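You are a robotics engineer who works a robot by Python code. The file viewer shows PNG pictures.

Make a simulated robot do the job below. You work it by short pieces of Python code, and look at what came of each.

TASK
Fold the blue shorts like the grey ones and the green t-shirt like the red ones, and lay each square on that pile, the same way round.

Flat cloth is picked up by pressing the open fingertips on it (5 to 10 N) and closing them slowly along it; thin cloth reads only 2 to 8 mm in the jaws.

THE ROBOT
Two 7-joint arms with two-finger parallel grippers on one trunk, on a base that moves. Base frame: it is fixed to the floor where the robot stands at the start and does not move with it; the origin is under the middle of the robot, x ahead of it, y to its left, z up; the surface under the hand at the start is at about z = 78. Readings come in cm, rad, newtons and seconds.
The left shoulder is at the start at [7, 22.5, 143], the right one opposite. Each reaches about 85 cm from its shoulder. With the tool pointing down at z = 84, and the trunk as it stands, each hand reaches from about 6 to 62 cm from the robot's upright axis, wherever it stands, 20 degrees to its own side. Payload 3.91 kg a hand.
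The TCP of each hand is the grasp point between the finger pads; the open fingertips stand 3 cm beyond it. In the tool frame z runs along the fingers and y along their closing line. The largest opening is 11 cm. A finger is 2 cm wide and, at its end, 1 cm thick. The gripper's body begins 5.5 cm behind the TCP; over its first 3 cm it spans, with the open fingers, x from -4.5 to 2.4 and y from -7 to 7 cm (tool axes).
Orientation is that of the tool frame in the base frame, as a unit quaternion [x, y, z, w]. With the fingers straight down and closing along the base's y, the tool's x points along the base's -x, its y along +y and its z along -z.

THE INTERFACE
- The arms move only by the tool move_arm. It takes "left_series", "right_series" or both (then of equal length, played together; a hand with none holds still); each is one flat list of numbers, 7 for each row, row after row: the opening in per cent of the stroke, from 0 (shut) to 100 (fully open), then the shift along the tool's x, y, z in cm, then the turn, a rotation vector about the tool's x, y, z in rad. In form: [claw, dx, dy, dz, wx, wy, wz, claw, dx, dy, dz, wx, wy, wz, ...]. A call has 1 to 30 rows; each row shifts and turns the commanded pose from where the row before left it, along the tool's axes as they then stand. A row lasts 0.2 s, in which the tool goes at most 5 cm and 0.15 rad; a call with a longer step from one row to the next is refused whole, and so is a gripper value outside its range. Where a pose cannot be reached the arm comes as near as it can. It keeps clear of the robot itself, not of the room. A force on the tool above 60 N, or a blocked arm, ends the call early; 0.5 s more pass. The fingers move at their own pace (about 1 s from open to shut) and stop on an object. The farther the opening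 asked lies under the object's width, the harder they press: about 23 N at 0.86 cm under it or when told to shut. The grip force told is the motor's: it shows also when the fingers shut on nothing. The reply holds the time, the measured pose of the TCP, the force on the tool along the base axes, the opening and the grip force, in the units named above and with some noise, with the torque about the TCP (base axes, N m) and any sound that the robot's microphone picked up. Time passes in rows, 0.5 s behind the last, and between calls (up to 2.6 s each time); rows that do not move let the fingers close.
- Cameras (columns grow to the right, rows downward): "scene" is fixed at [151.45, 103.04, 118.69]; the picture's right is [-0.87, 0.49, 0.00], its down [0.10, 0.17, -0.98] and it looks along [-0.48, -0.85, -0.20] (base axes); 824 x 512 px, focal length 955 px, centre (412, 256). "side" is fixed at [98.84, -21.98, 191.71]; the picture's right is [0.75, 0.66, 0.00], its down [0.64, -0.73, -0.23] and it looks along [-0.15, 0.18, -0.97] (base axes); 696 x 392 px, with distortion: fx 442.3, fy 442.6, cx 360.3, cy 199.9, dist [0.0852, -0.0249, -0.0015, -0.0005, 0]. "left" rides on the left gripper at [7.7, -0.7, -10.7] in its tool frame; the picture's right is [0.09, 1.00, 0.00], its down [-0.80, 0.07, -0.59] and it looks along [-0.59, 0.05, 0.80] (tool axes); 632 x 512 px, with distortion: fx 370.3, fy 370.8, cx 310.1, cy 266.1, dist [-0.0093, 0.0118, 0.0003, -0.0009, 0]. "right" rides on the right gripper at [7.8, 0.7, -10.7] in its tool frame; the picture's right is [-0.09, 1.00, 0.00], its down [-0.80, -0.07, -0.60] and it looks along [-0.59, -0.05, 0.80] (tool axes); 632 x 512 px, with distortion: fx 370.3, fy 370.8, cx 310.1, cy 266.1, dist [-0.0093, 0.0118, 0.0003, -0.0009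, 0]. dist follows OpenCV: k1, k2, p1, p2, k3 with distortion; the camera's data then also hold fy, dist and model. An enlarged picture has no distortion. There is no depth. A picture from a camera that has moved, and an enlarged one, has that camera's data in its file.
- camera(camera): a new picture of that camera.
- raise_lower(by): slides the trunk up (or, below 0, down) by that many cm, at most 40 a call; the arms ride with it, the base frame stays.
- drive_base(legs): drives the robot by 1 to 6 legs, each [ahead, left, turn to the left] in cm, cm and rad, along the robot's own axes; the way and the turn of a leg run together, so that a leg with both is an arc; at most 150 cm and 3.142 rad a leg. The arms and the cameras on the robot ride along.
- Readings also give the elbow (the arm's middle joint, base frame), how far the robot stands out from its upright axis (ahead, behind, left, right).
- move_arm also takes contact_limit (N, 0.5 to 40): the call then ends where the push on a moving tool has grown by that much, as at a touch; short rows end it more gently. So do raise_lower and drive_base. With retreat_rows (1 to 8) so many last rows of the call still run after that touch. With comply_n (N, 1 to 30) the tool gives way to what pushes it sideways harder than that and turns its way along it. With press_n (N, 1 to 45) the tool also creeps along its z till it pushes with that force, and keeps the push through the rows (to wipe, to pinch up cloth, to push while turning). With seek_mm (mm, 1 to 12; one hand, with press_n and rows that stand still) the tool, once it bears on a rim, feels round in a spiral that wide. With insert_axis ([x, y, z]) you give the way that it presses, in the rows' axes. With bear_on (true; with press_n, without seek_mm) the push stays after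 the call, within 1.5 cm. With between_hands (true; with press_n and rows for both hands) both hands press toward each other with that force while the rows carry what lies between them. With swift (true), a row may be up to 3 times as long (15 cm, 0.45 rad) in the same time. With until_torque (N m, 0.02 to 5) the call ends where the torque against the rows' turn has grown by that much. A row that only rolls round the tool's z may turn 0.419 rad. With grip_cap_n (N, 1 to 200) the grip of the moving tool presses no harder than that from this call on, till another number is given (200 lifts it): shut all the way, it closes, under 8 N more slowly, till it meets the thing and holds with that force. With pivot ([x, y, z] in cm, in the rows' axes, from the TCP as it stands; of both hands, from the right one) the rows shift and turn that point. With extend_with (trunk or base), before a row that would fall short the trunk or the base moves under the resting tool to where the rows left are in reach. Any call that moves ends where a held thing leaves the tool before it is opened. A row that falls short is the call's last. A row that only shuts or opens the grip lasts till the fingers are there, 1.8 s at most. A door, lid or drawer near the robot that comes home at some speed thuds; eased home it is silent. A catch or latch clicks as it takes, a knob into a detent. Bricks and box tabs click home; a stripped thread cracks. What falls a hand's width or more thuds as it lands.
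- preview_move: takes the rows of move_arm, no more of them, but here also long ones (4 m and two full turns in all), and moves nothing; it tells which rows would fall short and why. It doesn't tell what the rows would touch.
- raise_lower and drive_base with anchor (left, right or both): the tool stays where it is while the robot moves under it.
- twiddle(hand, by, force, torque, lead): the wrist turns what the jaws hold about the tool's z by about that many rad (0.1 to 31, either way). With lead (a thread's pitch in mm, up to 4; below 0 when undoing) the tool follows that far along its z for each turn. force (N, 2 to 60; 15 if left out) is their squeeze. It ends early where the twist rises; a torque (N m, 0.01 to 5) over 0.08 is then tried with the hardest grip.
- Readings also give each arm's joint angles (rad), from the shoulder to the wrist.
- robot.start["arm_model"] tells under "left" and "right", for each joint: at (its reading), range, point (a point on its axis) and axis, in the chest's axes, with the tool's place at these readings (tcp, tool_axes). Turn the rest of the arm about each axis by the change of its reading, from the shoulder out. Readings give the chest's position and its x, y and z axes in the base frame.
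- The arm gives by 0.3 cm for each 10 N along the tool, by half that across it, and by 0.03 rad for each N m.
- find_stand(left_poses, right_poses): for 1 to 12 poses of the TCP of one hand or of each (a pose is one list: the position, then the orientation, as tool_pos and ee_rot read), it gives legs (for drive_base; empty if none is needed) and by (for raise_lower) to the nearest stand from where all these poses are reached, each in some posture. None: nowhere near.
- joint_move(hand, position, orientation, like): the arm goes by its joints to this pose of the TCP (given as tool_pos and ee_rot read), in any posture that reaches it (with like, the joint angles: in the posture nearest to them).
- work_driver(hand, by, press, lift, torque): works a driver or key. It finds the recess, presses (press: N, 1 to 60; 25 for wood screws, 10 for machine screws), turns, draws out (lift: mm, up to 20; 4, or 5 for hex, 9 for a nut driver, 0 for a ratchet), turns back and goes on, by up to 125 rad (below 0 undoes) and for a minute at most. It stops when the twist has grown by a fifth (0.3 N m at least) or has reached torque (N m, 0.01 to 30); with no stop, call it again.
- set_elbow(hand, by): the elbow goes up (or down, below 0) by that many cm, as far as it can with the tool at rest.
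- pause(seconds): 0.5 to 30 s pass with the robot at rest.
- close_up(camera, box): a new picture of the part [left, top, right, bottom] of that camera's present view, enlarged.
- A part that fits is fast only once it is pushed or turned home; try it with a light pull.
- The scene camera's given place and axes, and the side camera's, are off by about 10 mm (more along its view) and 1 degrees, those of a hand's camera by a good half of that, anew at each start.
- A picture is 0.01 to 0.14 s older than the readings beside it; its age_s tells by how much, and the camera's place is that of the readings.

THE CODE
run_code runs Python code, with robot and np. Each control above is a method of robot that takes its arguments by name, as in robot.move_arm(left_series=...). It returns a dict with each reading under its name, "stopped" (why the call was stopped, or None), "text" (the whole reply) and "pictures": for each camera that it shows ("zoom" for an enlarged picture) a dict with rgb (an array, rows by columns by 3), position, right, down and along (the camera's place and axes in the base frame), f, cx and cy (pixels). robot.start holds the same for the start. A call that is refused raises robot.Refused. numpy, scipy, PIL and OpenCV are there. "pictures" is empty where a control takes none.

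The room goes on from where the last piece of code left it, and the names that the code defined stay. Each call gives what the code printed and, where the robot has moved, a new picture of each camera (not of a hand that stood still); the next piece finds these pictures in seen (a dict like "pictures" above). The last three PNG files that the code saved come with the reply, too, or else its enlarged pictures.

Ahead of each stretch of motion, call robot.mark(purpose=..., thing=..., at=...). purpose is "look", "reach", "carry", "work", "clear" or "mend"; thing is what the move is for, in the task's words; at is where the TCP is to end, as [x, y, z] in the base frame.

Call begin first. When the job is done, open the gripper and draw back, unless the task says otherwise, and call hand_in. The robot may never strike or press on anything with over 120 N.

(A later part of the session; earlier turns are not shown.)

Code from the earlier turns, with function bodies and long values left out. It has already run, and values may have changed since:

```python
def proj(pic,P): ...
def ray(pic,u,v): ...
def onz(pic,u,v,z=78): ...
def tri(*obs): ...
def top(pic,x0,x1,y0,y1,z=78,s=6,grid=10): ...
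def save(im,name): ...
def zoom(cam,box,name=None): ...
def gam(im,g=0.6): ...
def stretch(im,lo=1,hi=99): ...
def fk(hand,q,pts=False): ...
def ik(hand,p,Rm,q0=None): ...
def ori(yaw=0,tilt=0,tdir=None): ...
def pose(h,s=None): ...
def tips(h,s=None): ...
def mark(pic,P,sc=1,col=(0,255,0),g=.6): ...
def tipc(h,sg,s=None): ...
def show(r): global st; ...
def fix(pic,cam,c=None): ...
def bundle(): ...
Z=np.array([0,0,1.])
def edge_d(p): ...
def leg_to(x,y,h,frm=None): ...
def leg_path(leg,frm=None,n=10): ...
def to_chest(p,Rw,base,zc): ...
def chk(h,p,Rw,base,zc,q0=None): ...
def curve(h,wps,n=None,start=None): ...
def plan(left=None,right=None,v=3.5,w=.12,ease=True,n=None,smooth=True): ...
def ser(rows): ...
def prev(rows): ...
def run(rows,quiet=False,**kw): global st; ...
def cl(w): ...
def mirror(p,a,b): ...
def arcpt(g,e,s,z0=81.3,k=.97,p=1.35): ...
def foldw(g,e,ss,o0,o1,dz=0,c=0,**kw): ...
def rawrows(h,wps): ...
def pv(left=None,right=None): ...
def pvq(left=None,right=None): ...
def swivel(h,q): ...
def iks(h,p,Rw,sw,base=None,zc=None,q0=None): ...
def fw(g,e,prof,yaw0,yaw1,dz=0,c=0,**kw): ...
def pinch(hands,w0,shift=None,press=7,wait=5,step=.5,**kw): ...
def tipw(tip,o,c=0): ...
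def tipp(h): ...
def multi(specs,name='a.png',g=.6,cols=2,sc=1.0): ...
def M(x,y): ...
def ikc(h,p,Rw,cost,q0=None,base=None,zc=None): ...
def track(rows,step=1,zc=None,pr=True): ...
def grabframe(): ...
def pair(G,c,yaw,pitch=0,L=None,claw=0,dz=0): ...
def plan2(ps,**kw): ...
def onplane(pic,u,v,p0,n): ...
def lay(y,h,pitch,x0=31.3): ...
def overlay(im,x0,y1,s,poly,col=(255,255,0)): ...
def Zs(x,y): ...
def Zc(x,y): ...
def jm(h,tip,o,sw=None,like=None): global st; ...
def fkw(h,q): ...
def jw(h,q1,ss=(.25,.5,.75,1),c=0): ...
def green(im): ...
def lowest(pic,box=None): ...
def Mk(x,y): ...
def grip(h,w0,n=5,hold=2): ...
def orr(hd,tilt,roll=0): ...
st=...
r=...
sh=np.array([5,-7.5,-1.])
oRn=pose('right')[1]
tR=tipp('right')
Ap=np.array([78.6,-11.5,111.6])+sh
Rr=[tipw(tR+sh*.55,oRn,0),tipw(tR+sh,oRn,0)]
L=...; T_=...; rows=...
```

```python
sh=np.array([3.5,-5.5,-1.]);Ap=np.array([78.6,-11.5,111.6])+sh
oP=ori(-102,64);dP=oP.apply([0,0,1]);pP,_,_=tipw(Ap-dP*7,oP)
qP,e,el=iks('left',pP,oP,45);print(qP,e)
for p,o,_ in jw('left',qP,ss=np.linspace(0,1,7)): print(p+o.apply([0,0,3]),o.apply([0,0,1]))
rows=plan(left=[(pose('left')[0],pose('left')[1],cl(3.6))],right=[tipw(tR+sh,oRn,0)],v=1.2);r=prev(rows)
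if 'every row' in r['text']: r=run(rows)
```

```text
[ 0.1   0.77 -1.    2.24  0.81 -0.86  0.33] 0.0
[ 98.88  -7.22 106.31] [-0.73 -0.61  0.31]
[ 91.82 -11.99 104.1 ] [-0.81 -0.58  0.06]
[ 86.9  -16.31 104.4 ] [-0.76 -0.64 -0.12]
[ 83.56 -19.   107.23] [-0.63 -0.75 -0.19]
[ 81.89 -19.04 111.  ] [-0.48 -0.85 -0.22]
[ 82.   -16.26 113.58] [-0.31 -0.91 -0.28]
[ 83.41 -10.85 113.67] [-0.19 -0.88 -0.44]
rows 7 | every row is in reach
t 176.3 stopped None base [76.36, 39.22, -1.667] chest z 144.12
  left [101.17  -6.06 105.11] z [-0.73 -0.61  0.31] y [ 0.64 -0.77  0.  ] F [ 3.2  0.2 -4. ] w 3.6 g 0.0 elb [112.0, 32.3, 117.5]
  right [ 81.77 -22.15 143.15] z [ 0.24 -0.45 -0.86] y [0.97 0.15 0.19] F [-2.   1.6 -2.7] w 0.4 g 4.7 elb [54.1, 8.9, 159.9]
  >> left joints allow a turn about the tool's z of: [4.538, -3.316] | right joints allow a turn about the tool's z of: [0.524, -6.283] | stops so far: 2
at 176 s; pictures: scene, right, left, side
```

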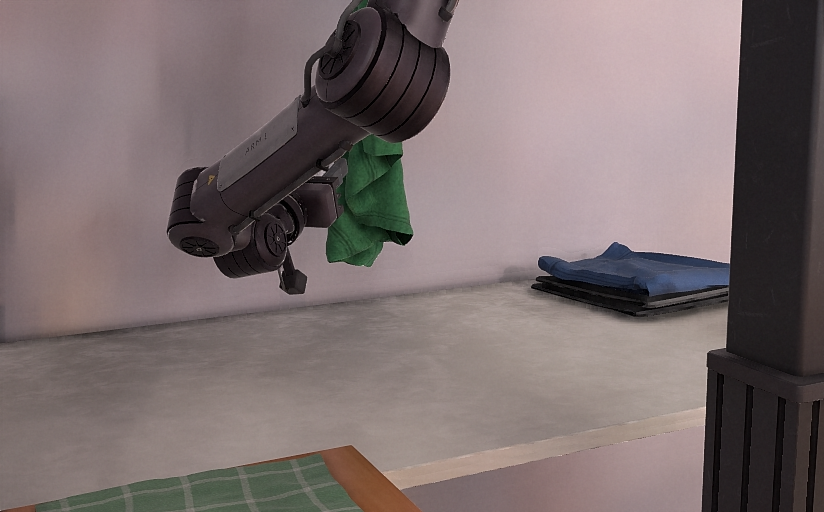

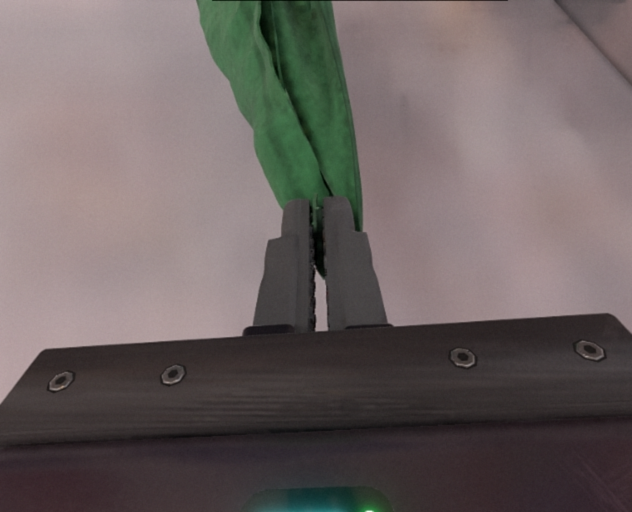

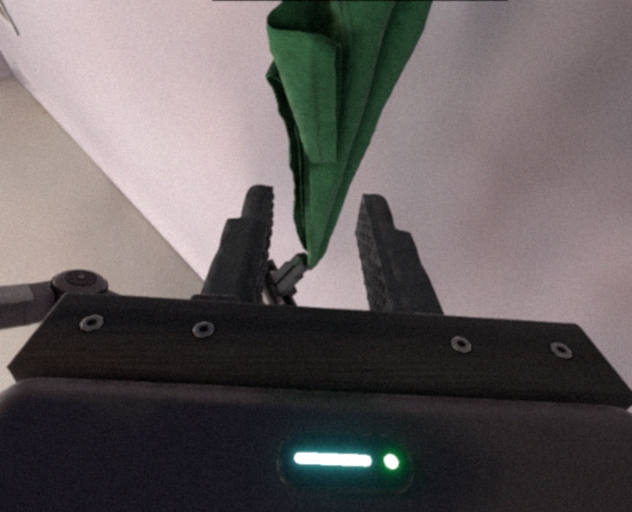

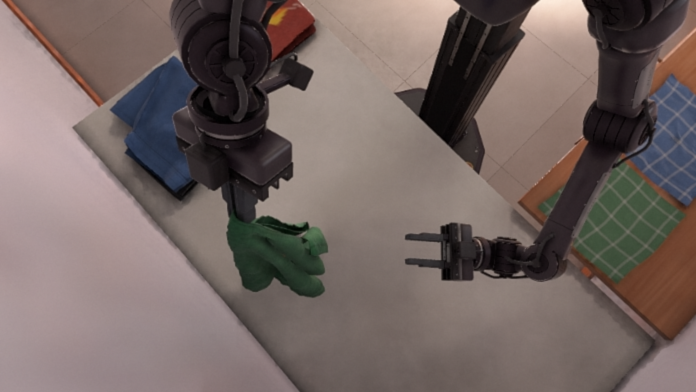

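```python
L=[tipw([92,-8.5,109],ori(-121,84),cl(3.6)),tipw(Ap-dP*7,oP,cl(3.6))]
st_keep=st
for sw in(65,75,85):
    q,e,el=iks('left',*pose('left'),sw)
    st=dict(st_keep);st['left_joint angles']=list(q)
    rows=plan(left=L,v=2.4,w=.1);T_=track(rows,pr=False);print(sw,q,el,T_['left'][:,10].round(0),T_['left'][-1]);st=st_keep
```

```text
65 [-0.28  0.61 -0.02  1.3  -0.65  1.12  0.14] [115.59  33.61 119.87] [39. 37. 36. 35. 33. 32. 31. 29. 27. 24. 21. 19.] [ -0.48  -0.09  -0.32   2.26   0.28  -0.66  -0.32   0.   116.8   -5.34
  19.28]
75 [-0.3   0.74 -0.27  1.36 -0.01  1.17  0.59] [118.3   33.32 122.02] [42. 43. 43. 43. 43. 43. 42. 41. 39. 36. 33. 31.] [ -0.32   0.32  -0.53   2.26   0.52  -0.72  -0.04   0.   116.24  -0.56
  31.05]
85 [-0.18  0.84 -0.63  1.3   0.64  1.13  1.04] [119.76  30.44 123.24] [45. 46. 47. 48. 49. 49. 49. 48. 47. 44. 41. 39.] [ -0.07   0.65  -0.81   2.24   0.72  -0.81   0.22   0.   119.27   6.41
  39.42]
at 176 s; pictures: none, as the robot has not moved
```

```python
r=robot.set_elbow(hand='left',by=4.5);st=r;print(r['left_joint angles'],r['left_elbow'])
rows=plan(left=L,v=2.4,w=.1);T_=track(rows,3);r=prev(rows)
if 'every row' in r['text'] and T_['left'][:,10].min()>19:
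    r=run(rows)
    ps=multi([('left',[190,0,450,260]),('side',[265,195,345,270]),('scene',[330,40,470,200])],sc=1.1,g=.5)
```

```text
[-0.346, 0.689, -0.148, 1.384, -0.255, 1.154, 0.414] [117.6, 34.1, 121.5]
left q4 [1.42 1.79 2.09 2.25] 
  q5 [-0.25 -0.16 -0.06  0.14] 
  q6 [ 1.07  0.59  0.08 -0.47] 
  q7 [0.43 0.44 0.38 0.15] 
  elbF [ 0. -5. -7. -6.] elbL [41. 40. 38. 32.] err 0.0 min elbow z 115.9
rows 12 | every row is in reach
t 182.7 stopped None base [76.36, 39.22, -1.667] chest z 144.09
  left [ 83.96  -8.24 114.99] z [-0.18 -0.88 -0.43] y [ 0.98 -0.2   0.  ] F [-2.6 -1.  -4.6] w 3.6 g 0.1 elb [103.3, 39.7, 116.1]
  right [ 81.82 -22.14 143.16] z [ 0.24 -0.45 -0.86] y [0.97 0.15 0.18] F [-1.1  1.5 -2.7] w 0.4 g 5.2 elb [54.3, 8.9, 159.9]
  >> left joints allow a turn about the tool's z of: [3.491, -0.873] | stops so far: 2
at 183 s; pictures: scene, left, side, a.png
```

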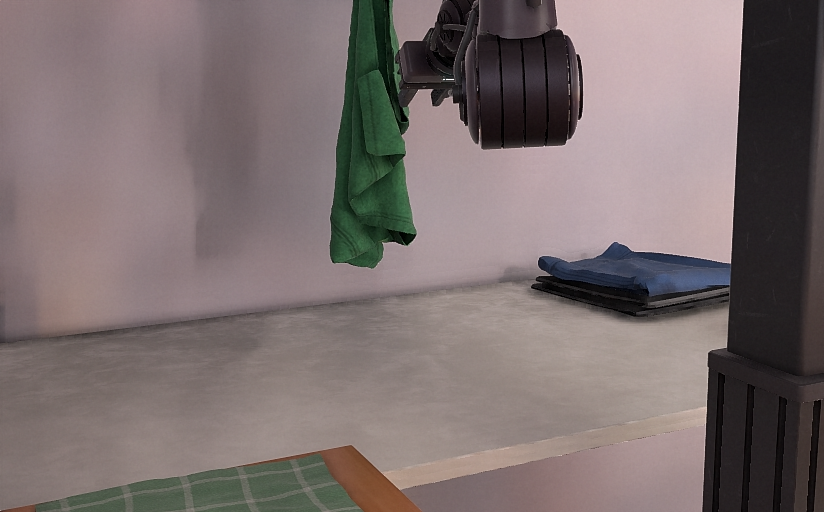

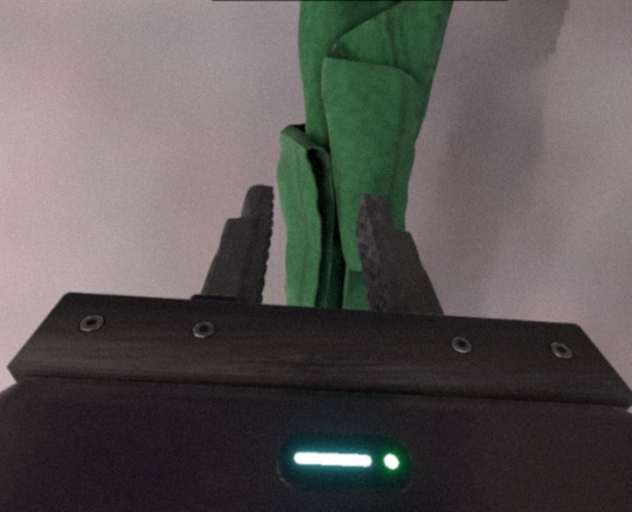

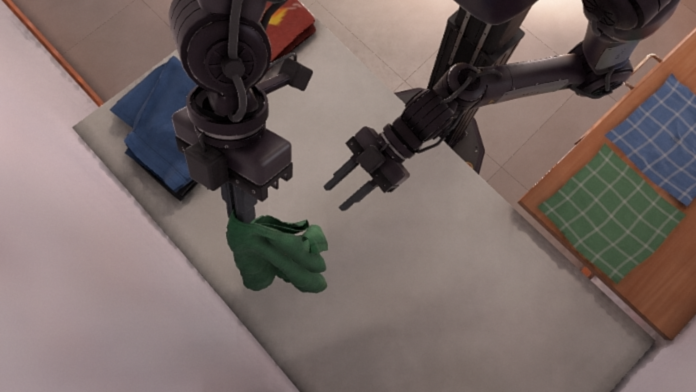

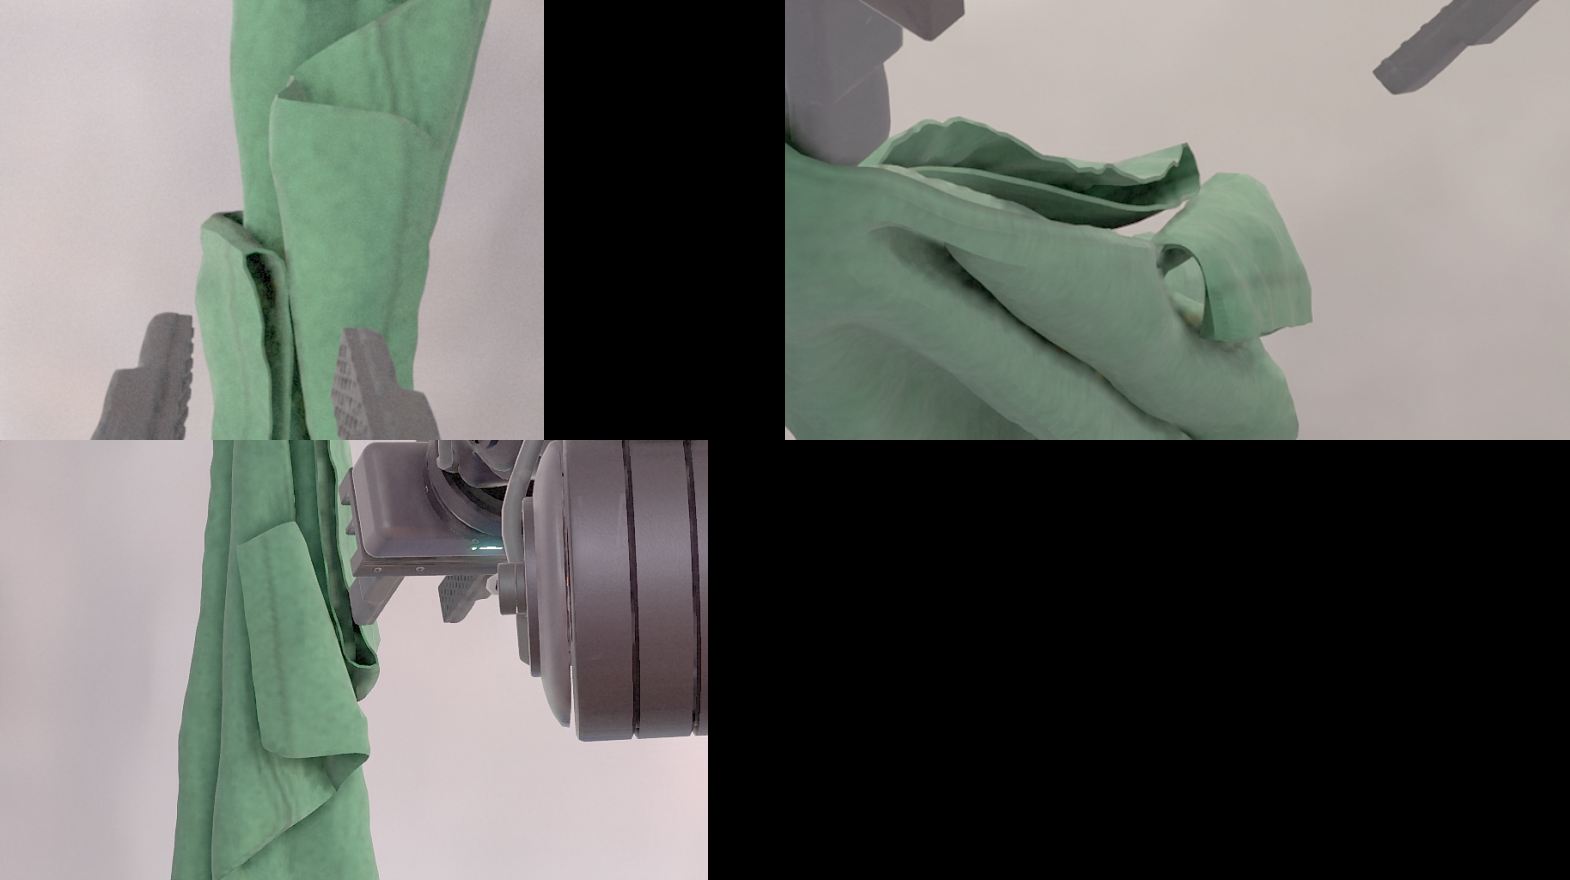

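```python
print('loop a',tri(M(247,253),M(1187,145),M(376,664)))
print('loop b',tri(M(283,262),M(1198,190),M(348,660)))
print('seam bend',tri(M(205,224),M(365,695)))
print('hem 5cm up',tri(M(262,400),M(1120,166)),tri(M(290,400),M(1130,208)))
for a,b in[((277,97),(368,757)),((272,150),(1215,176)),((285,270),(1190,200)),((300,370),(1165,240))]: print('sleeve',tri(M(*a),M(*b)))
print(tipp('left'))
```

```text
loop a (array([ 81.49, -16.67, 110.5 ]), [np.float64(0.09391197238548638), np.float64(0.32803565950683466), np.float64(0.24883414507654528)])
loop b (array([ 82.71, -17.49, 110.67]), [np.float64(0.02686150308023598), np.float64(0.261143591430637), np.float64(0.23762846911917626)])
seam bend (array([ 77.96, -24.56, 108.32]), [np.float64(0.10053901196377764), np.float64(0.1005390119637867)])
hem 5cm up (array([ 81.74, -18.72, 115.81]), [np.float64(0.4739903703303043), np.float64(0.47399037033029284)]) (array([ 82.78, -19.41, 115.76]), [np.float64(0.4387648812603576), np.float64(0.43876488126036783)])
sleeve (array([ 82.16, -16.93, 105.54]), [np.float64(0.015243518117542402), np.float64(0.01524351811754532)])
sleeve (array([ 82.05, -16.5 , 107.29]), [np.float64(0.1442940742273859), np.float64(0.144294074227361)])
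sleeve (array([ 82.67, -17.79, 110.92]), [np.float64(0.11937877616512689), np.float64(0.11937877616511823)])
sleeve (array([ 83.51, -19.32, 114.45]), [np.float64(0.0038985737116569927), np.float64(0.003898573711663757)])
[ 83.41 -10.89 113.69]
at 183 s; pictures: none, as the robot has not moved
```

```python
oQ=ori(-106,64);dQ=oQ.apply([0,0,1]);yQ=oQ.apply([0,1,0])
t1=np.array([81.3,-17.8,111.6])
L=[tipw(t1-dQ*3,oQ,cl(3.6)),tipw(t1,oQ,cl(3.6))]
rows=plan(left=L,v=1.1,w=.1);r=prev(rows)
if 'every row' in r['text']:
    r=run(rows)
    ps=multi([('left',[220,110,420,310]),('side',[280,200,350,265]),('scene',[350,60,450,170])],sc=1.1,g=.5)
```

```text
rows 9 | every row is in reach
t 185.2 stopped None base [76.36, 39.22, -1.667] chest z 144.08
  left [ 82.01 -15.23 112.91] z [-0.25 -0.86 -0.44] y [ 0.96 -0.28 -0.  ] F [ 0.4 -0.2 -1.2] w 3.6 g 0.1 elb [101.9, 33.5, 114.5]
  right [ 81.75 -22.2  143.13] z [ 0.24 -0.45 -0.86] y [0.97 0.15 0.18] F [-0.6  0.7 -3.5] w 0.4 g 5.2 elb [54.2, 8.9, 159.9]
  >> left joints allow a turn about the tool's z of: [4.887, -0.698] | stops so far: 2
at 186 s; pictures: scene, left, side, a.png
```

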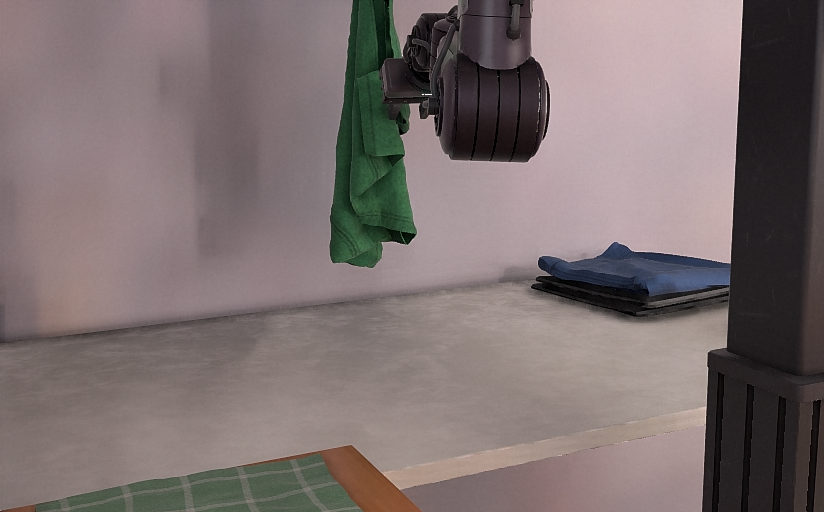

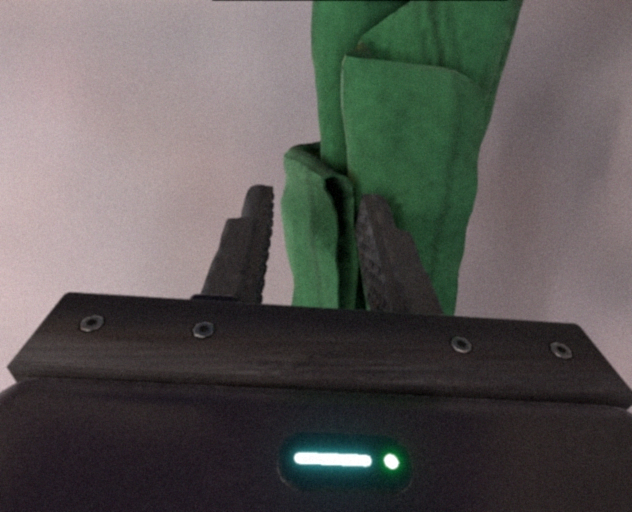

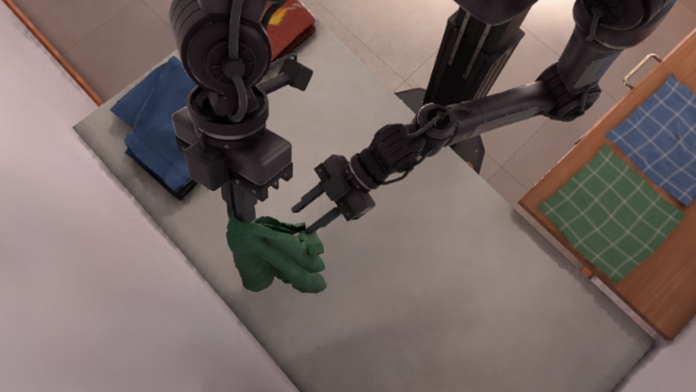

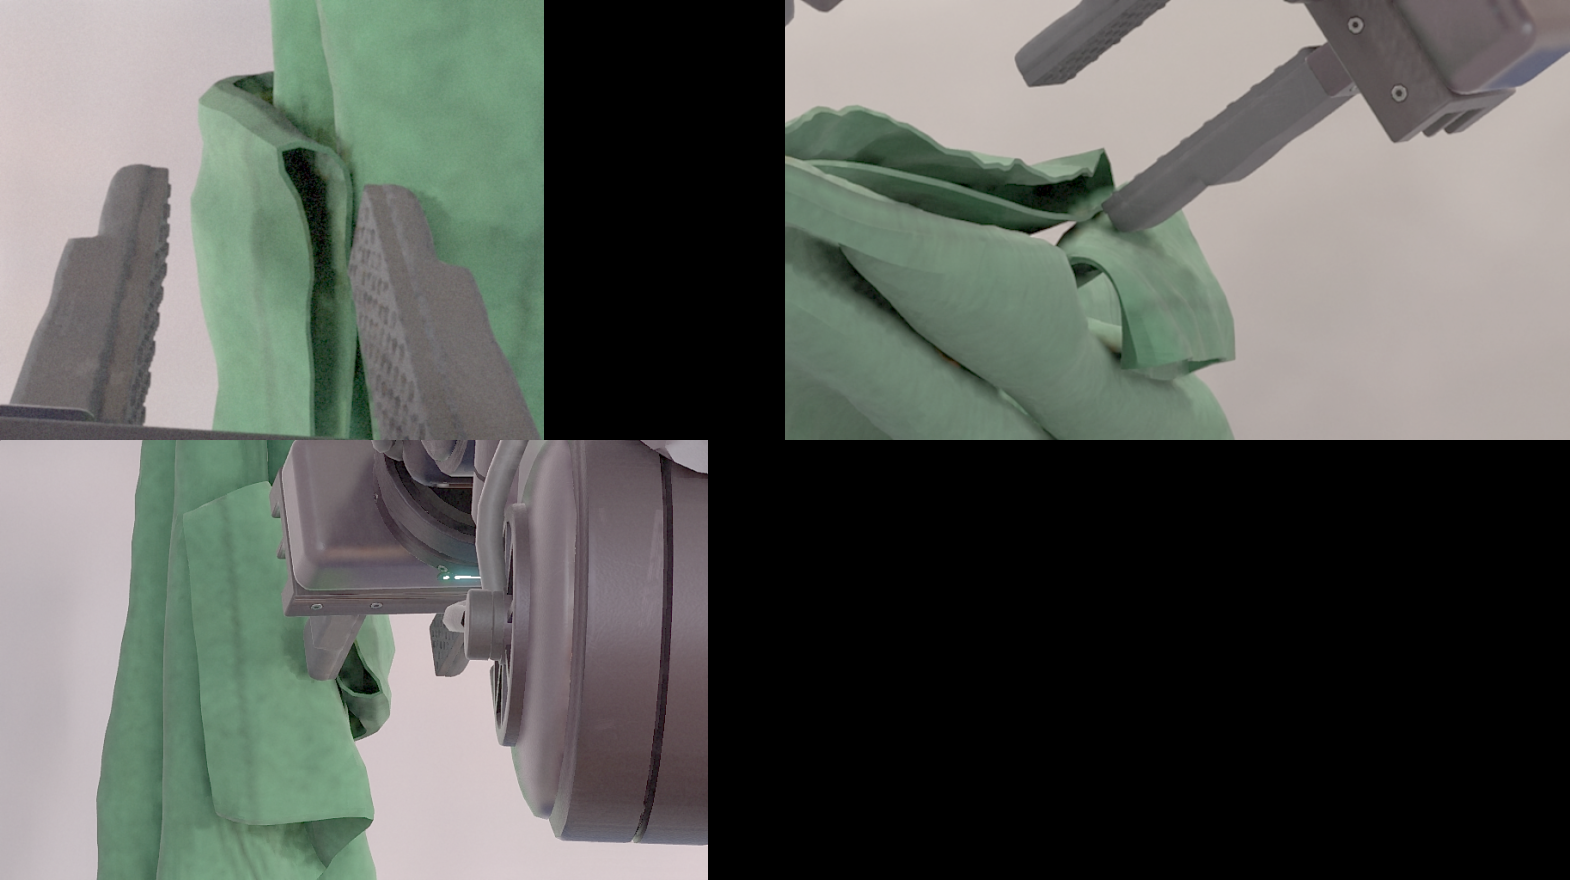

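```python
L=[tipw(t1+dQ*1.0-yQ*.2,oQ,cl(3.6)),tipw(t1+dQ*2.2-yQ*.9-Z*.1,oQ,cl(3.6))]
rows=plan(left=L,v=.8,w=.1);r=run(rows)
ps=multi([('left',[220,110,420,310]),('side',[280,200,350,265])],sc=1.1,g=.5)
```

```text
t 187.8 stopped None base [76.36, 39.22, -1.667] chest z 144.08
  left [ 80.66 -16.81 111.85] z [-0.25 -0.86 -0.44] y [ 0.96 -0.28 -0.  ] F [ 0.8 -0.4 -2.5] w 3.6 g 0.1 elb [100.8, 31.9, 114.2]
  right [ 81.74 -22.19 143.14] z [ 0.24 -0.45 -0.86] y [0.97 0.15 0.19] F [-0.6  0.7 -3.5] w 0.4 g 5.4 elb [54.2, 8.9, 159.9]
  >> left joints allow a turn about the tool's z of: [5.061, -0.524] | stops so far: 2
at 188 s; pictures: scene, left, side, a.png
```

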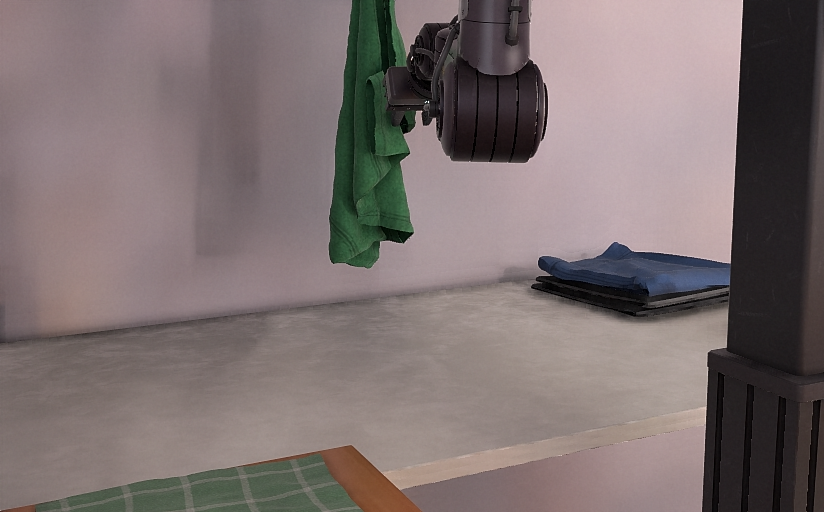

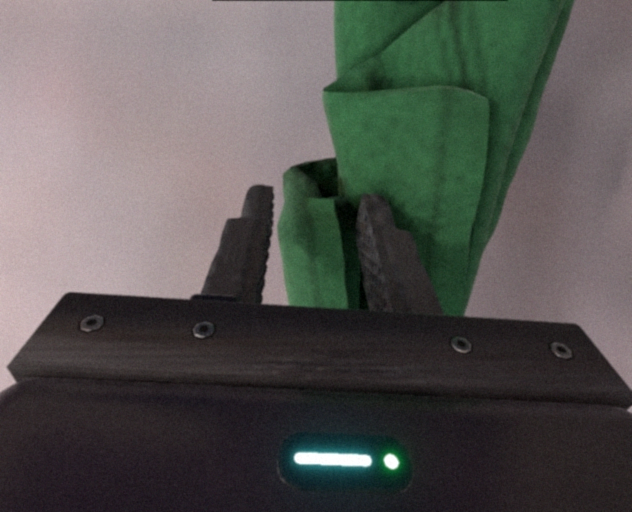

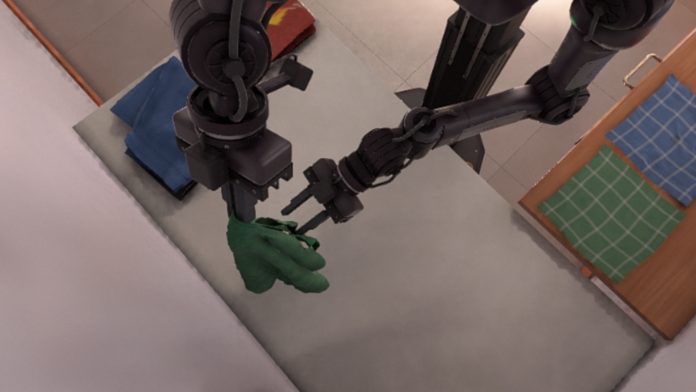

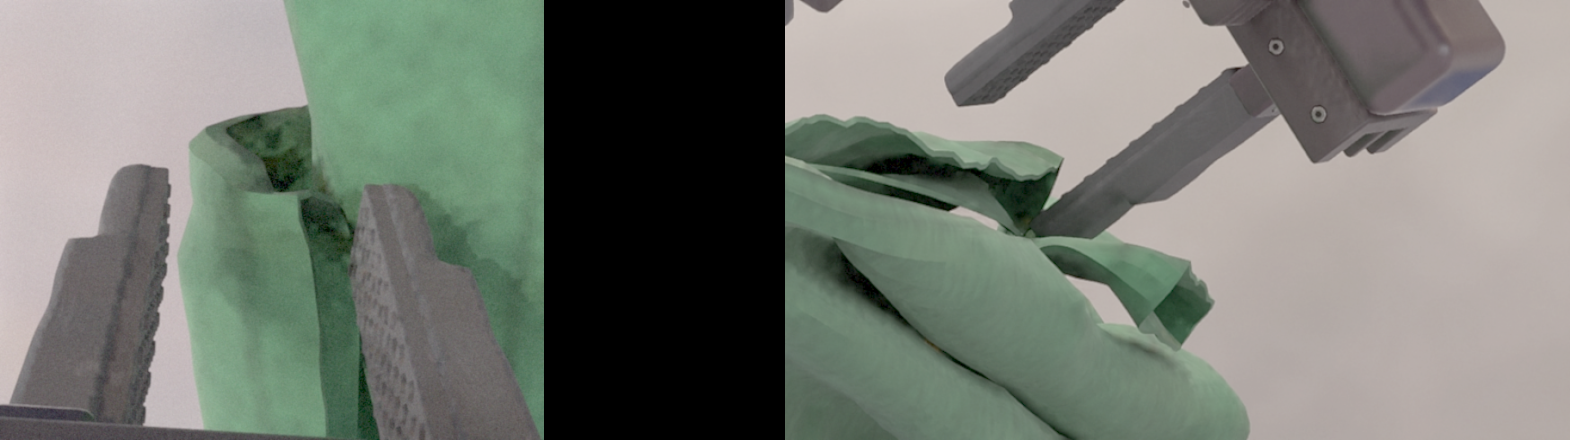

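```python
r=grip('left',3.6,n=4)
robot.mark(purpose='work',thing='green t-shirt',at=[96,-16,128])
tL=tipp('left')
L=[tipw(tL+[2,5,3],ori(-108,66),0),tipw([91,-13,120],orr(-112,68,25),0)]
Rr=[tipw(tipp('right')+[-2,1,-1],oRn,0),tipw([76,-19,138],orr(-62,32,12),0)]
rows=plan(left=L,right=Rr,v=2.2,w=.1);track(rows,3);r=prev(rows)
if 'every row' in r['text']: r=run(rows)
```

```text
t 190.6 stopped None base [76.36, 39.22, -1.667] chest z 144.08
  left [ 80.68 -16.84 111.92] z [-0.25 -0.86 -0.44] y [ 0.96 -0.28  0.  ] F [ 0.   0.1 -3.1] w 0.25 g 14.3 elb [100.8, 31.8, 114.2]
  right [ 81.74 -22.18 143.14] z [ 0.24 -0.45 -0.86] y [0.97 0.15 0.18] F [-0.5  0.7 -3.5] w 0.4 g 5.1 elb [54.2, 8.9, 159.9]
  >> left joints allow a turn about the tool's z of: [5.061, -0.524] | stops so far: 2
left q4 [1.98 2.18 2.3  2.36] 
  q5 [ 0.2   0.13 -0.11 -0.39] 
  q6 [-0.69 -0.69 -0.7  -0.62] 
  q7 [0.   0.03 0.1  0.27] 
  elbF [ 4.  0. -1. -1.] elbL [25. 28. 33. 38.] err 0.0 min elbow z 114.3
right q4 [1.   1.15 1.33 1.49] 
  q5 [-1.23 -1.23 -1.2  -1.19] 
  q6 [0.3  0.26 0.21 0.17] 
  q7 [2.55 2.57 2.54 2.51] 
  elbF [32. 33. 32. 32.] elbL [19. 22. 26. 29.] err 0.0 min elbow z 159.3
rows 10 | every row is in reach
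t 193.2 stopped None base [76.36, 39.22, -1.667] chest z 144.02
  left [ 92.04 -10.47 121.06] z [-0.34 -0.86 -0.37] y [ 0.78 -0.48  0.39] F [-1.1 -1.1 -3.1] w 0.25 g 14.5 elb [115.1, 36.9, 120.1]
  right [ 75.29 -17.57 140.44] z [ 0.25 -0.46 -0.85] y [0.95 0.29 0.12] F [-1.9  0.3 -2.1] w 0.4 g 5.5 elb [44.3, 10.2, 159.3]
  >> left joints allow a turn about the tool's z of: [3.665, -2.793] | right joints allow a turn about the tool's z of: [0.524, -6.109] | stops so far: 2
at 193 s; pictures: scene, right, left, side
```

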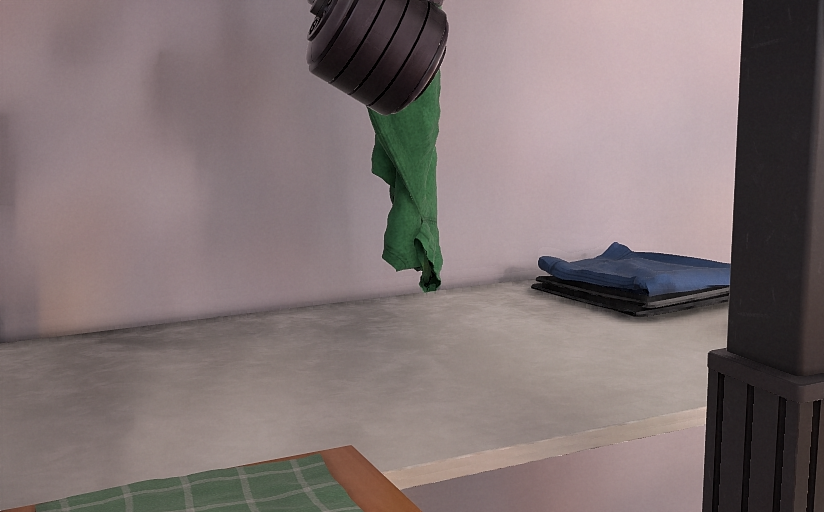

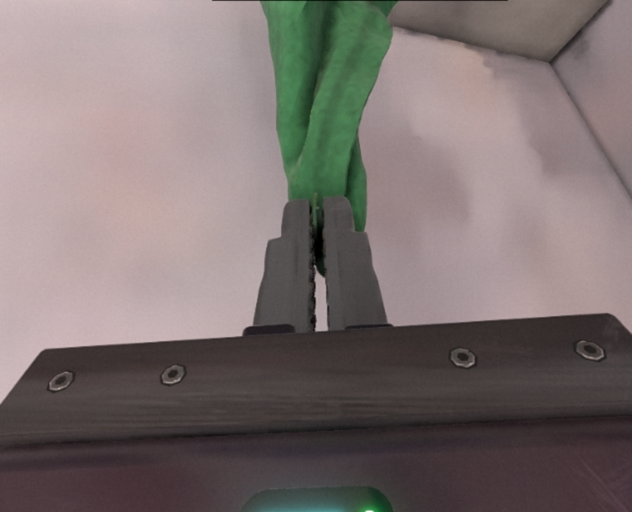

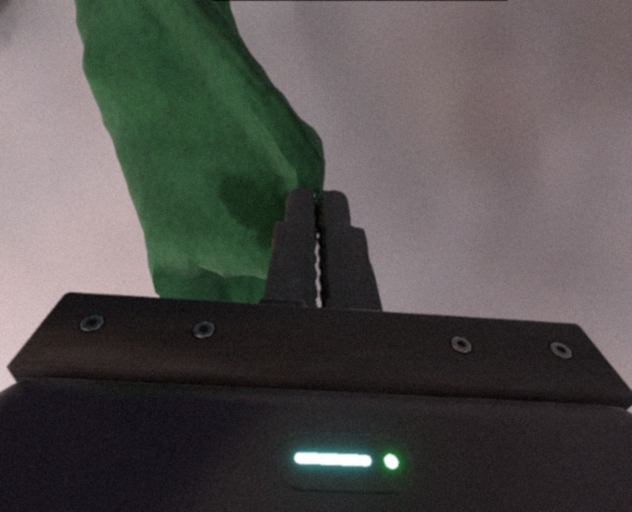

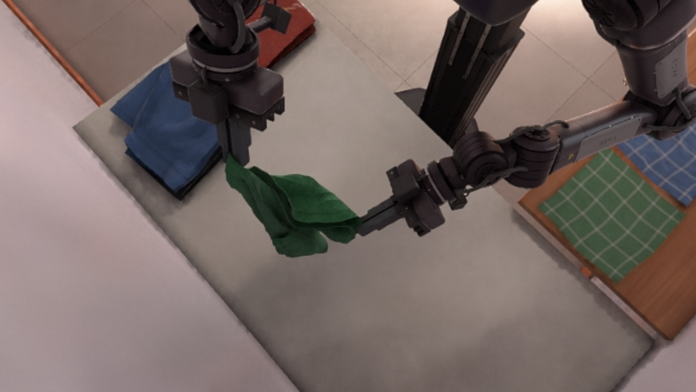

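```python
L=[tipw([95,-15.5,126],orr(-112,70,45),0),tipw([96.5,-17.5,130],orr(-112,70,65),0)]
Rr=[tipw([71,-17,134],orr(-60,44,14),0),tipw([67.6,-14.8,130],orr(-58,58,16),0)]
rows=plan(left=L,right=Rr,v=2.0,w=.1);track(rows,2);r=prev(rows)
if 'every row' in r['text']:
    r=run(rows);print(r['right_joint angles'],r['left_joint angles'])
```

```text
left q4 [2.37 2.37 2.35 2.33 2.32] 
  q5 [-0.41 -0.53 -0.61 -0.67 -0.7 ] 
  q6 [-0.61 -0.57 -0.54 -0.51 -0.49] 
  q7 [0.29 0.32 0.29 0.24 0.19] 
  elbF [-0.  1.  3.  5.  6.] elbL [40. 42. 44. 46. 47.] err 0.0 min elbow z 120.3
right q4 [1.55 1.76 1.94 2.09 2.18] 
  q5 [-1.17 -1.06 -0.94 -0.76 -0.58] 
  q6 [ 0.14  0.   -0.14 -0.29 -0.39] 
  q7 [2.54 2.55 2.52 2.41 2.28] 
  elbF [32. 31. 29. 27. 25.] elbL [30. 35. 39. 43. 46.] err 0.0 min elbow z 148.9
rows 9 | every row is in reach
t 199.0 stopped None base [76.36, 39.22, -1.667] chest z 144.04
  left [ 97.58 -14.77 130.97] z [-0.35 -0.87 -0.34] y [ 0.28 -0.44  0.85] F [-0.1 -0.7 -4.1] w 0.25 g 14.6 elb [123.1, 29.4, 127.2]
  right [ 66.25 -12.74 131.61] z [ 0.45 -0.72 -0.53] y [0.89 0.39 0.23] F [-0.6  2.6 -3.4] w 0.4 g 5.3 elb [28.1, 19.0, 148.7]
  >> left joints allow a turn about the tool's z of: [3.316, -3.142] | right joints allow a turn about the tool's z of: [0.698, -5.411] | stops so far: 2
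[1.847, 0.972, -1.796, 2.203, -0.586, -0.389, 2.271] [-0.227, 0.949, 0.347, 2.351, -0.696, -0.489, 0.19]
at 199 s; pictures: scene, right, left, side
```

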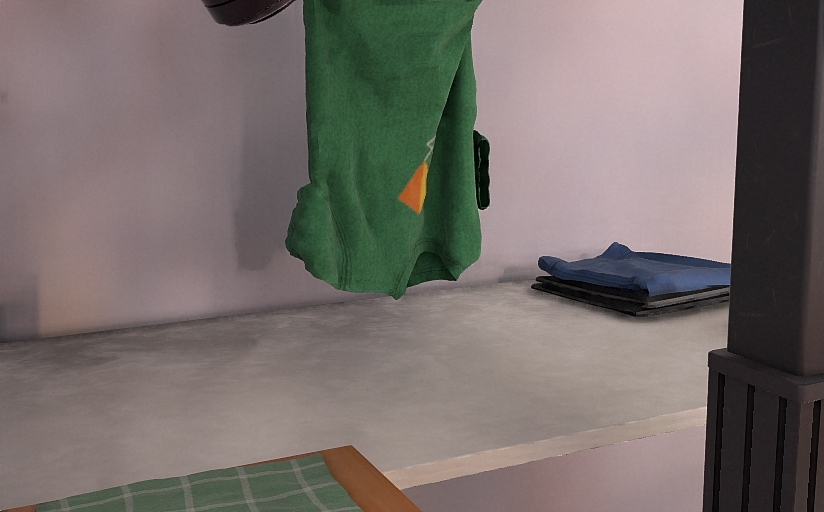

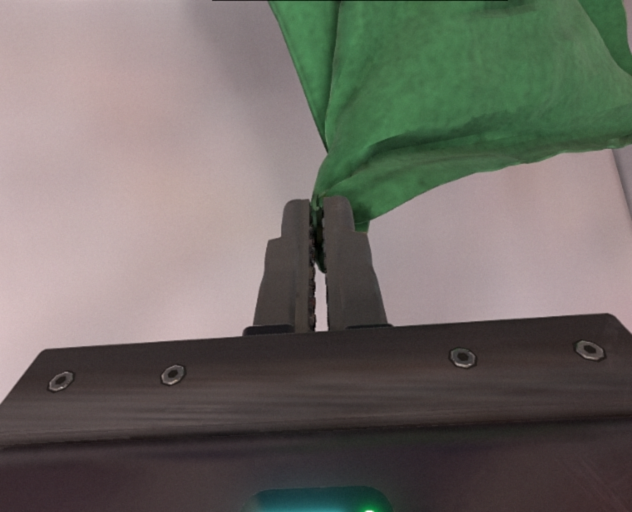

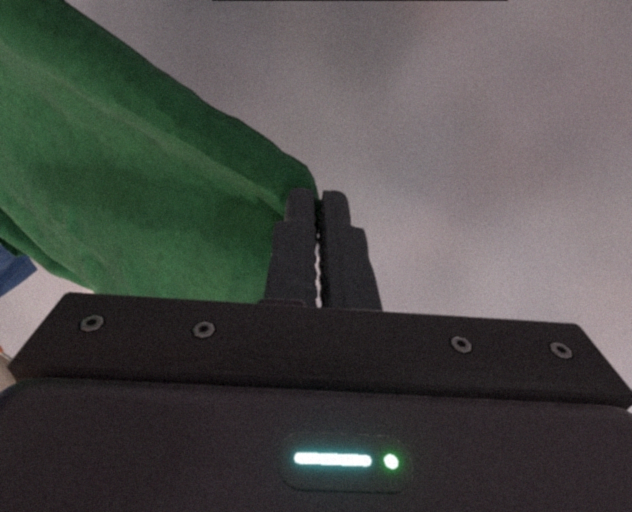

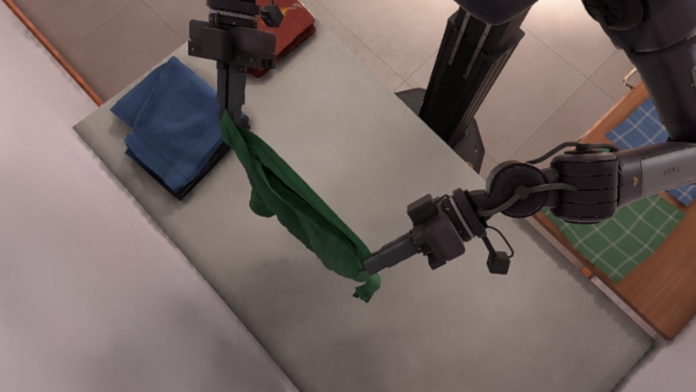

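```python
r=robot.pause(seconds=1.5);st=r
ps=multi([('scene',[240,0,540,310]),('side',[200,85,400,315]),('side',[205,90,285,180]),('right',[250,90,450,290])],sc=1.25,g=.5)
```

```text
at 202 s; pictures: scene, side, a.png
```

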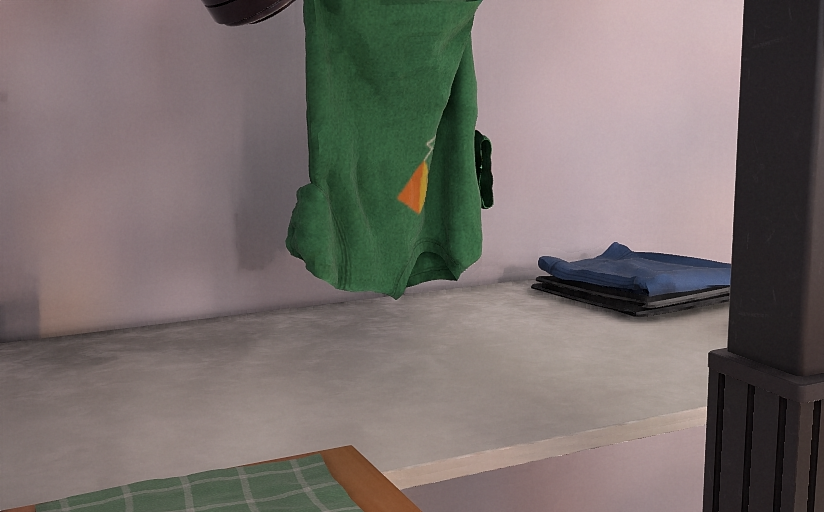

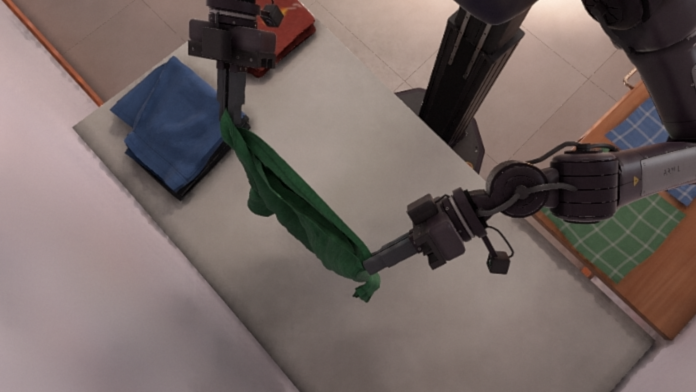

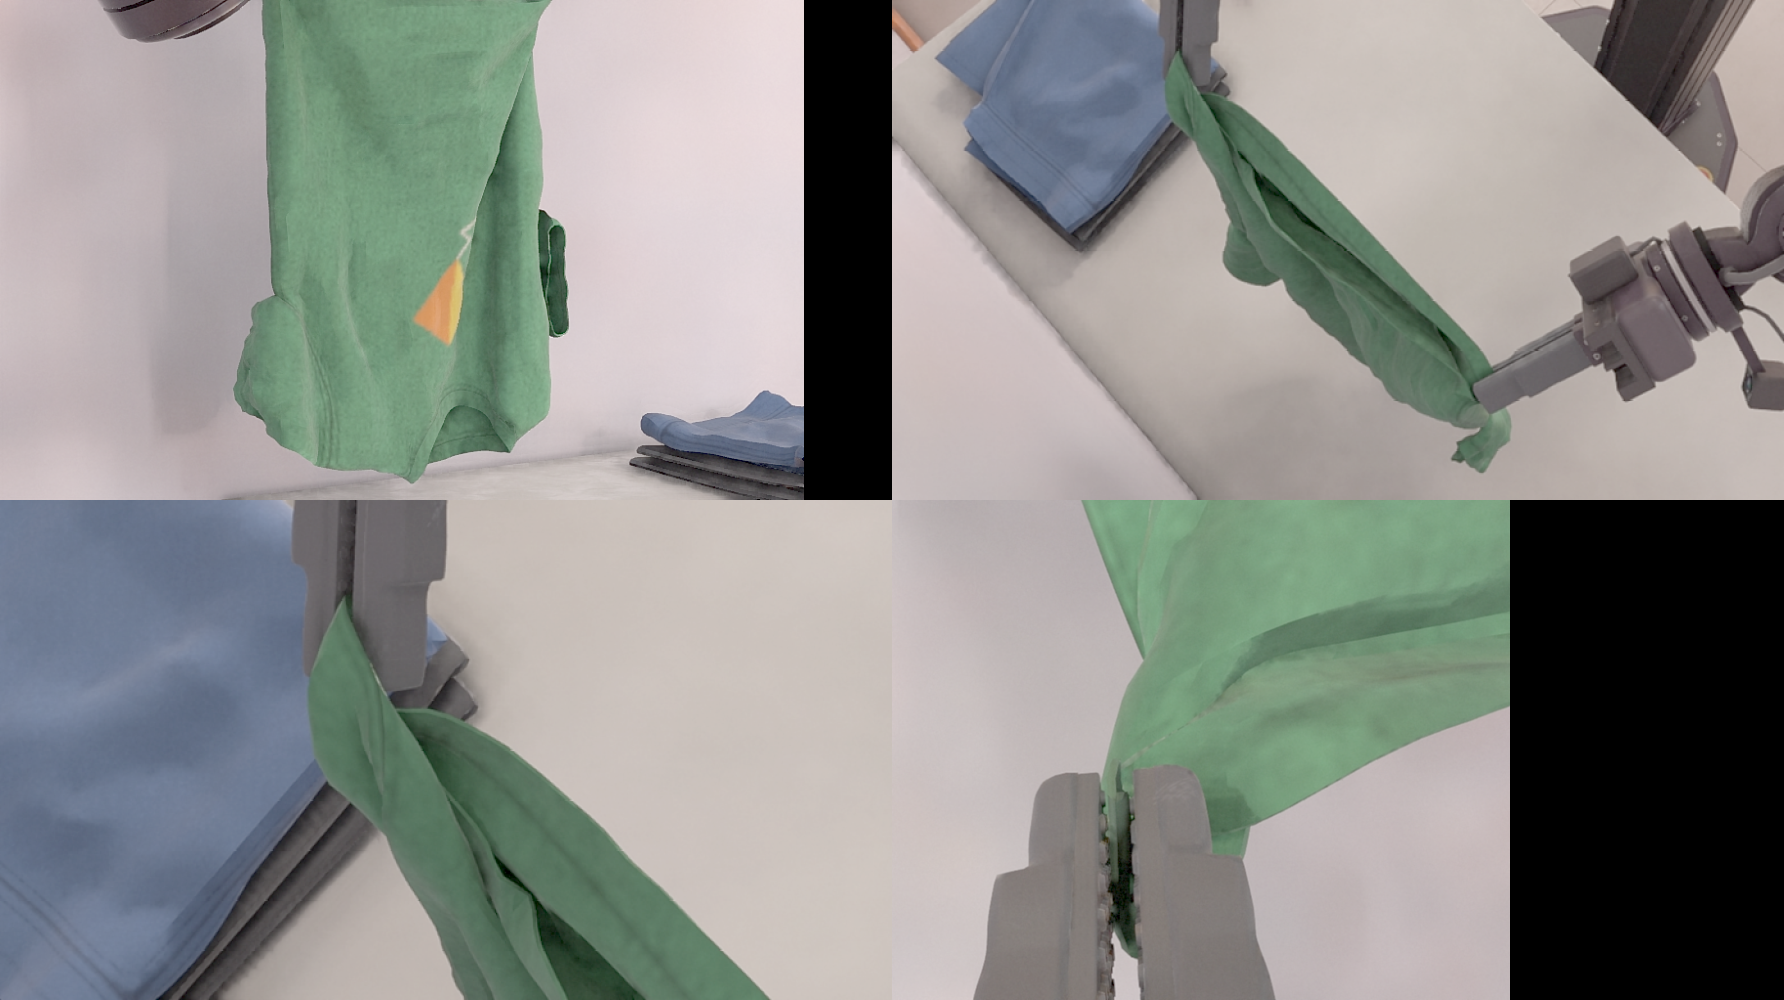

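```python
for sw in(80,60,45,30):
    q,e,el=iks('right',*pose('right'),sw);print(sw,q,e,el)
    for hd,tl,ro in[(-58,75,110),(-45,80,110)]:
        p,o,_=tipw([67,-14.8,130],orr(hd,tl,ro));q2,e,el=iks('right',p,o,sw,q0=q);print('      ',hd,tl,ro,q2,e,el)
```

```text
80 [ 1.23  0.93 -1.1   2.16 -0.87 -0.48  2.09] 0.0 [ 28.73  18.4  138.48]
       -58 75 110 [ 0.33  0.72 -0.42  2.23 -0.54 -0.57  2.98] 0.1 [ 33.3   27.25 122.97]
       -45 80 110 [ 0.39  0.87 -0.48  2.12 -0.49 -0.15  2.98] 0.1 [ 30.15  27.58 126.36]
60 [ 0.85  0.73 -0.63  2.13 -1.12 -0.6   1.94] 0.0 [ 32.59  18.15 129.98]
       -58 75 110 [ 0.33  0.71 -0.41  2.23 -0.56 -0.57  2.98] 0.1 [ 33.61  27.24 122.68]
       -45 80 110 [ 0.39  0.87 -0.47  2.12 -0.5  -0.16  2.98] 0.0 [ 30.3   27.57 126.17]
45 [ 0.69  0.53 -0.4   2.11 -1.3  -0.71  1.84] 0.0 [ 37.26  18.   124.95]
       -58 75 110 [ 0.32  0.68 -0.38  2.23 -0.59 -0.58  2.97] 0.0 [ 34.19  27.31 122.14]
       -45 80 110 [ 0.29  0.68 -0.28  2.11 -0.69 -0.2   2.89] 0.0 [ 34.08  27.98 122.02]
30 [ 0.61  0.36 -0.25  2.09 -1.45 -0.81  1.77] 0.0 [ 41.67  17.89 122.06]
       -58 75 110 [ 0.22  0.45 -0.21  2.22 -0.76 -0.64  2.84] 0.0 [ 40.05  28.15 117.93]
       -45 80 110 [ 0.23  0.45 -0.1   2.09 -0.91 -0.29  2.77] 0.0 [ 39.88  27.87 118.09]
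at 202 s; pictures: none, as the robot has not moved
```

```python
r=robot.set_elbow(hand='right',by=-24);st=r;print(r['stopped'],r['right_joint angles'],r['right_elbow'])
L=[tipw([96.8,-17.6,130],orr(-112,70,75),0),tipw([97,-17.7,130],orr(-112,70,85),0)]
Rr=[tipw([67.3,-14.8,130],orr(-52,72,55),0),tipw([66.6,-14.8,130],orr(-46,82,100),0)]
rows=plan(left=L,right=Rr,v=2.0,w=.12);T_=track(rows,2);r=prev(rows)
if 'every row' in r['text'] and T_['right'][:,7].max()<.3:
    r=run(rows);print(r['right_joint angles'],r['left_joint angles'])
    r=robot.pause(seconds=1);st=r
    ps=multi([('scene',[240,0,540,310]),('side',[200,85,400,315])],sc=1.25,g=.5)
```

```text
None [0.679, 0.525, -0.387, 2.135, -1.323, -0.714, 1.857] [37.3, 18.0, 124.8]
left q4 [2.32 2.32 2.31 2.31 2.31 2.31 2.31] 
  q5 [-0.68 -0.68 -0.67 -0.66 -0.65 -0.64 -0.64] 
  q6 [-0.48 -0.48 -0.48 -0.47 -0.47 -0.46 -0.46] 
  q7 [ 0.17  0.12  0.07  0.02 -0.03 -0.08 -0.12] 
  elbF [5. 5. 6. 6. 5. 5. 5.] elbL [47. 48. 48. 48. 48. 48. 49.] err 0.0 min elbow z 127.4
right q4 [2.11 2.13 2.15 2.15 2.13 2.11 2.09] 
  q5 [-1.27 -1.16 -1.06 -0.99 -1.   -1.01 -1.01] 
  q6 [-0.7  -0.65 -0.59 -0.54 -0.47 -0.4  -0.34] 
  q7 [1.85 1.89 1.94 2.01 2.17 2.31 2.45] 
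  elbF [24. 22. 19. 17. 16. 15. 14.] elbL [37. 37. 36. 35. 34. 32. 31.] err 0.0 min elbow z 116.1
rows 14 | every row is in reach
t 209.3 stopped None base [76.36, 39.22, -1.667] chest z 143.97
  left [ 97.97 -15.04 131.08] z [-0.35 -0.87 -0.34] y [-0.05 -0.35  0.94] F [-3.4 -1.4 -3.7] w 0.25 g 14.2 elb [124.3, 29.2, 129.0]
  right [ 64.43 -12.74 130.44] z [ 0.68 -0.72 -0.14] y [-0.02 -0.22  0.98] F [-1.2  1.6 -3. ] w 0.4 g 4.8 elb [42.7, 28.8, 116.5]
  >> left joints allow a turn about the tool's z of: [2.967, -3.491] | right joints allow a turn about the tool's z of: [0.524, -5.934] | stops so far: 2
[0.166, 0.344, -0.016, 2.115, -0.96, -0.309, 2.52] [-0.25, 1.025, 0.347, 2.344, -0.654, -0.478, -0.119]
at 211 s; pictures: scene, right, left, side, a.png
```

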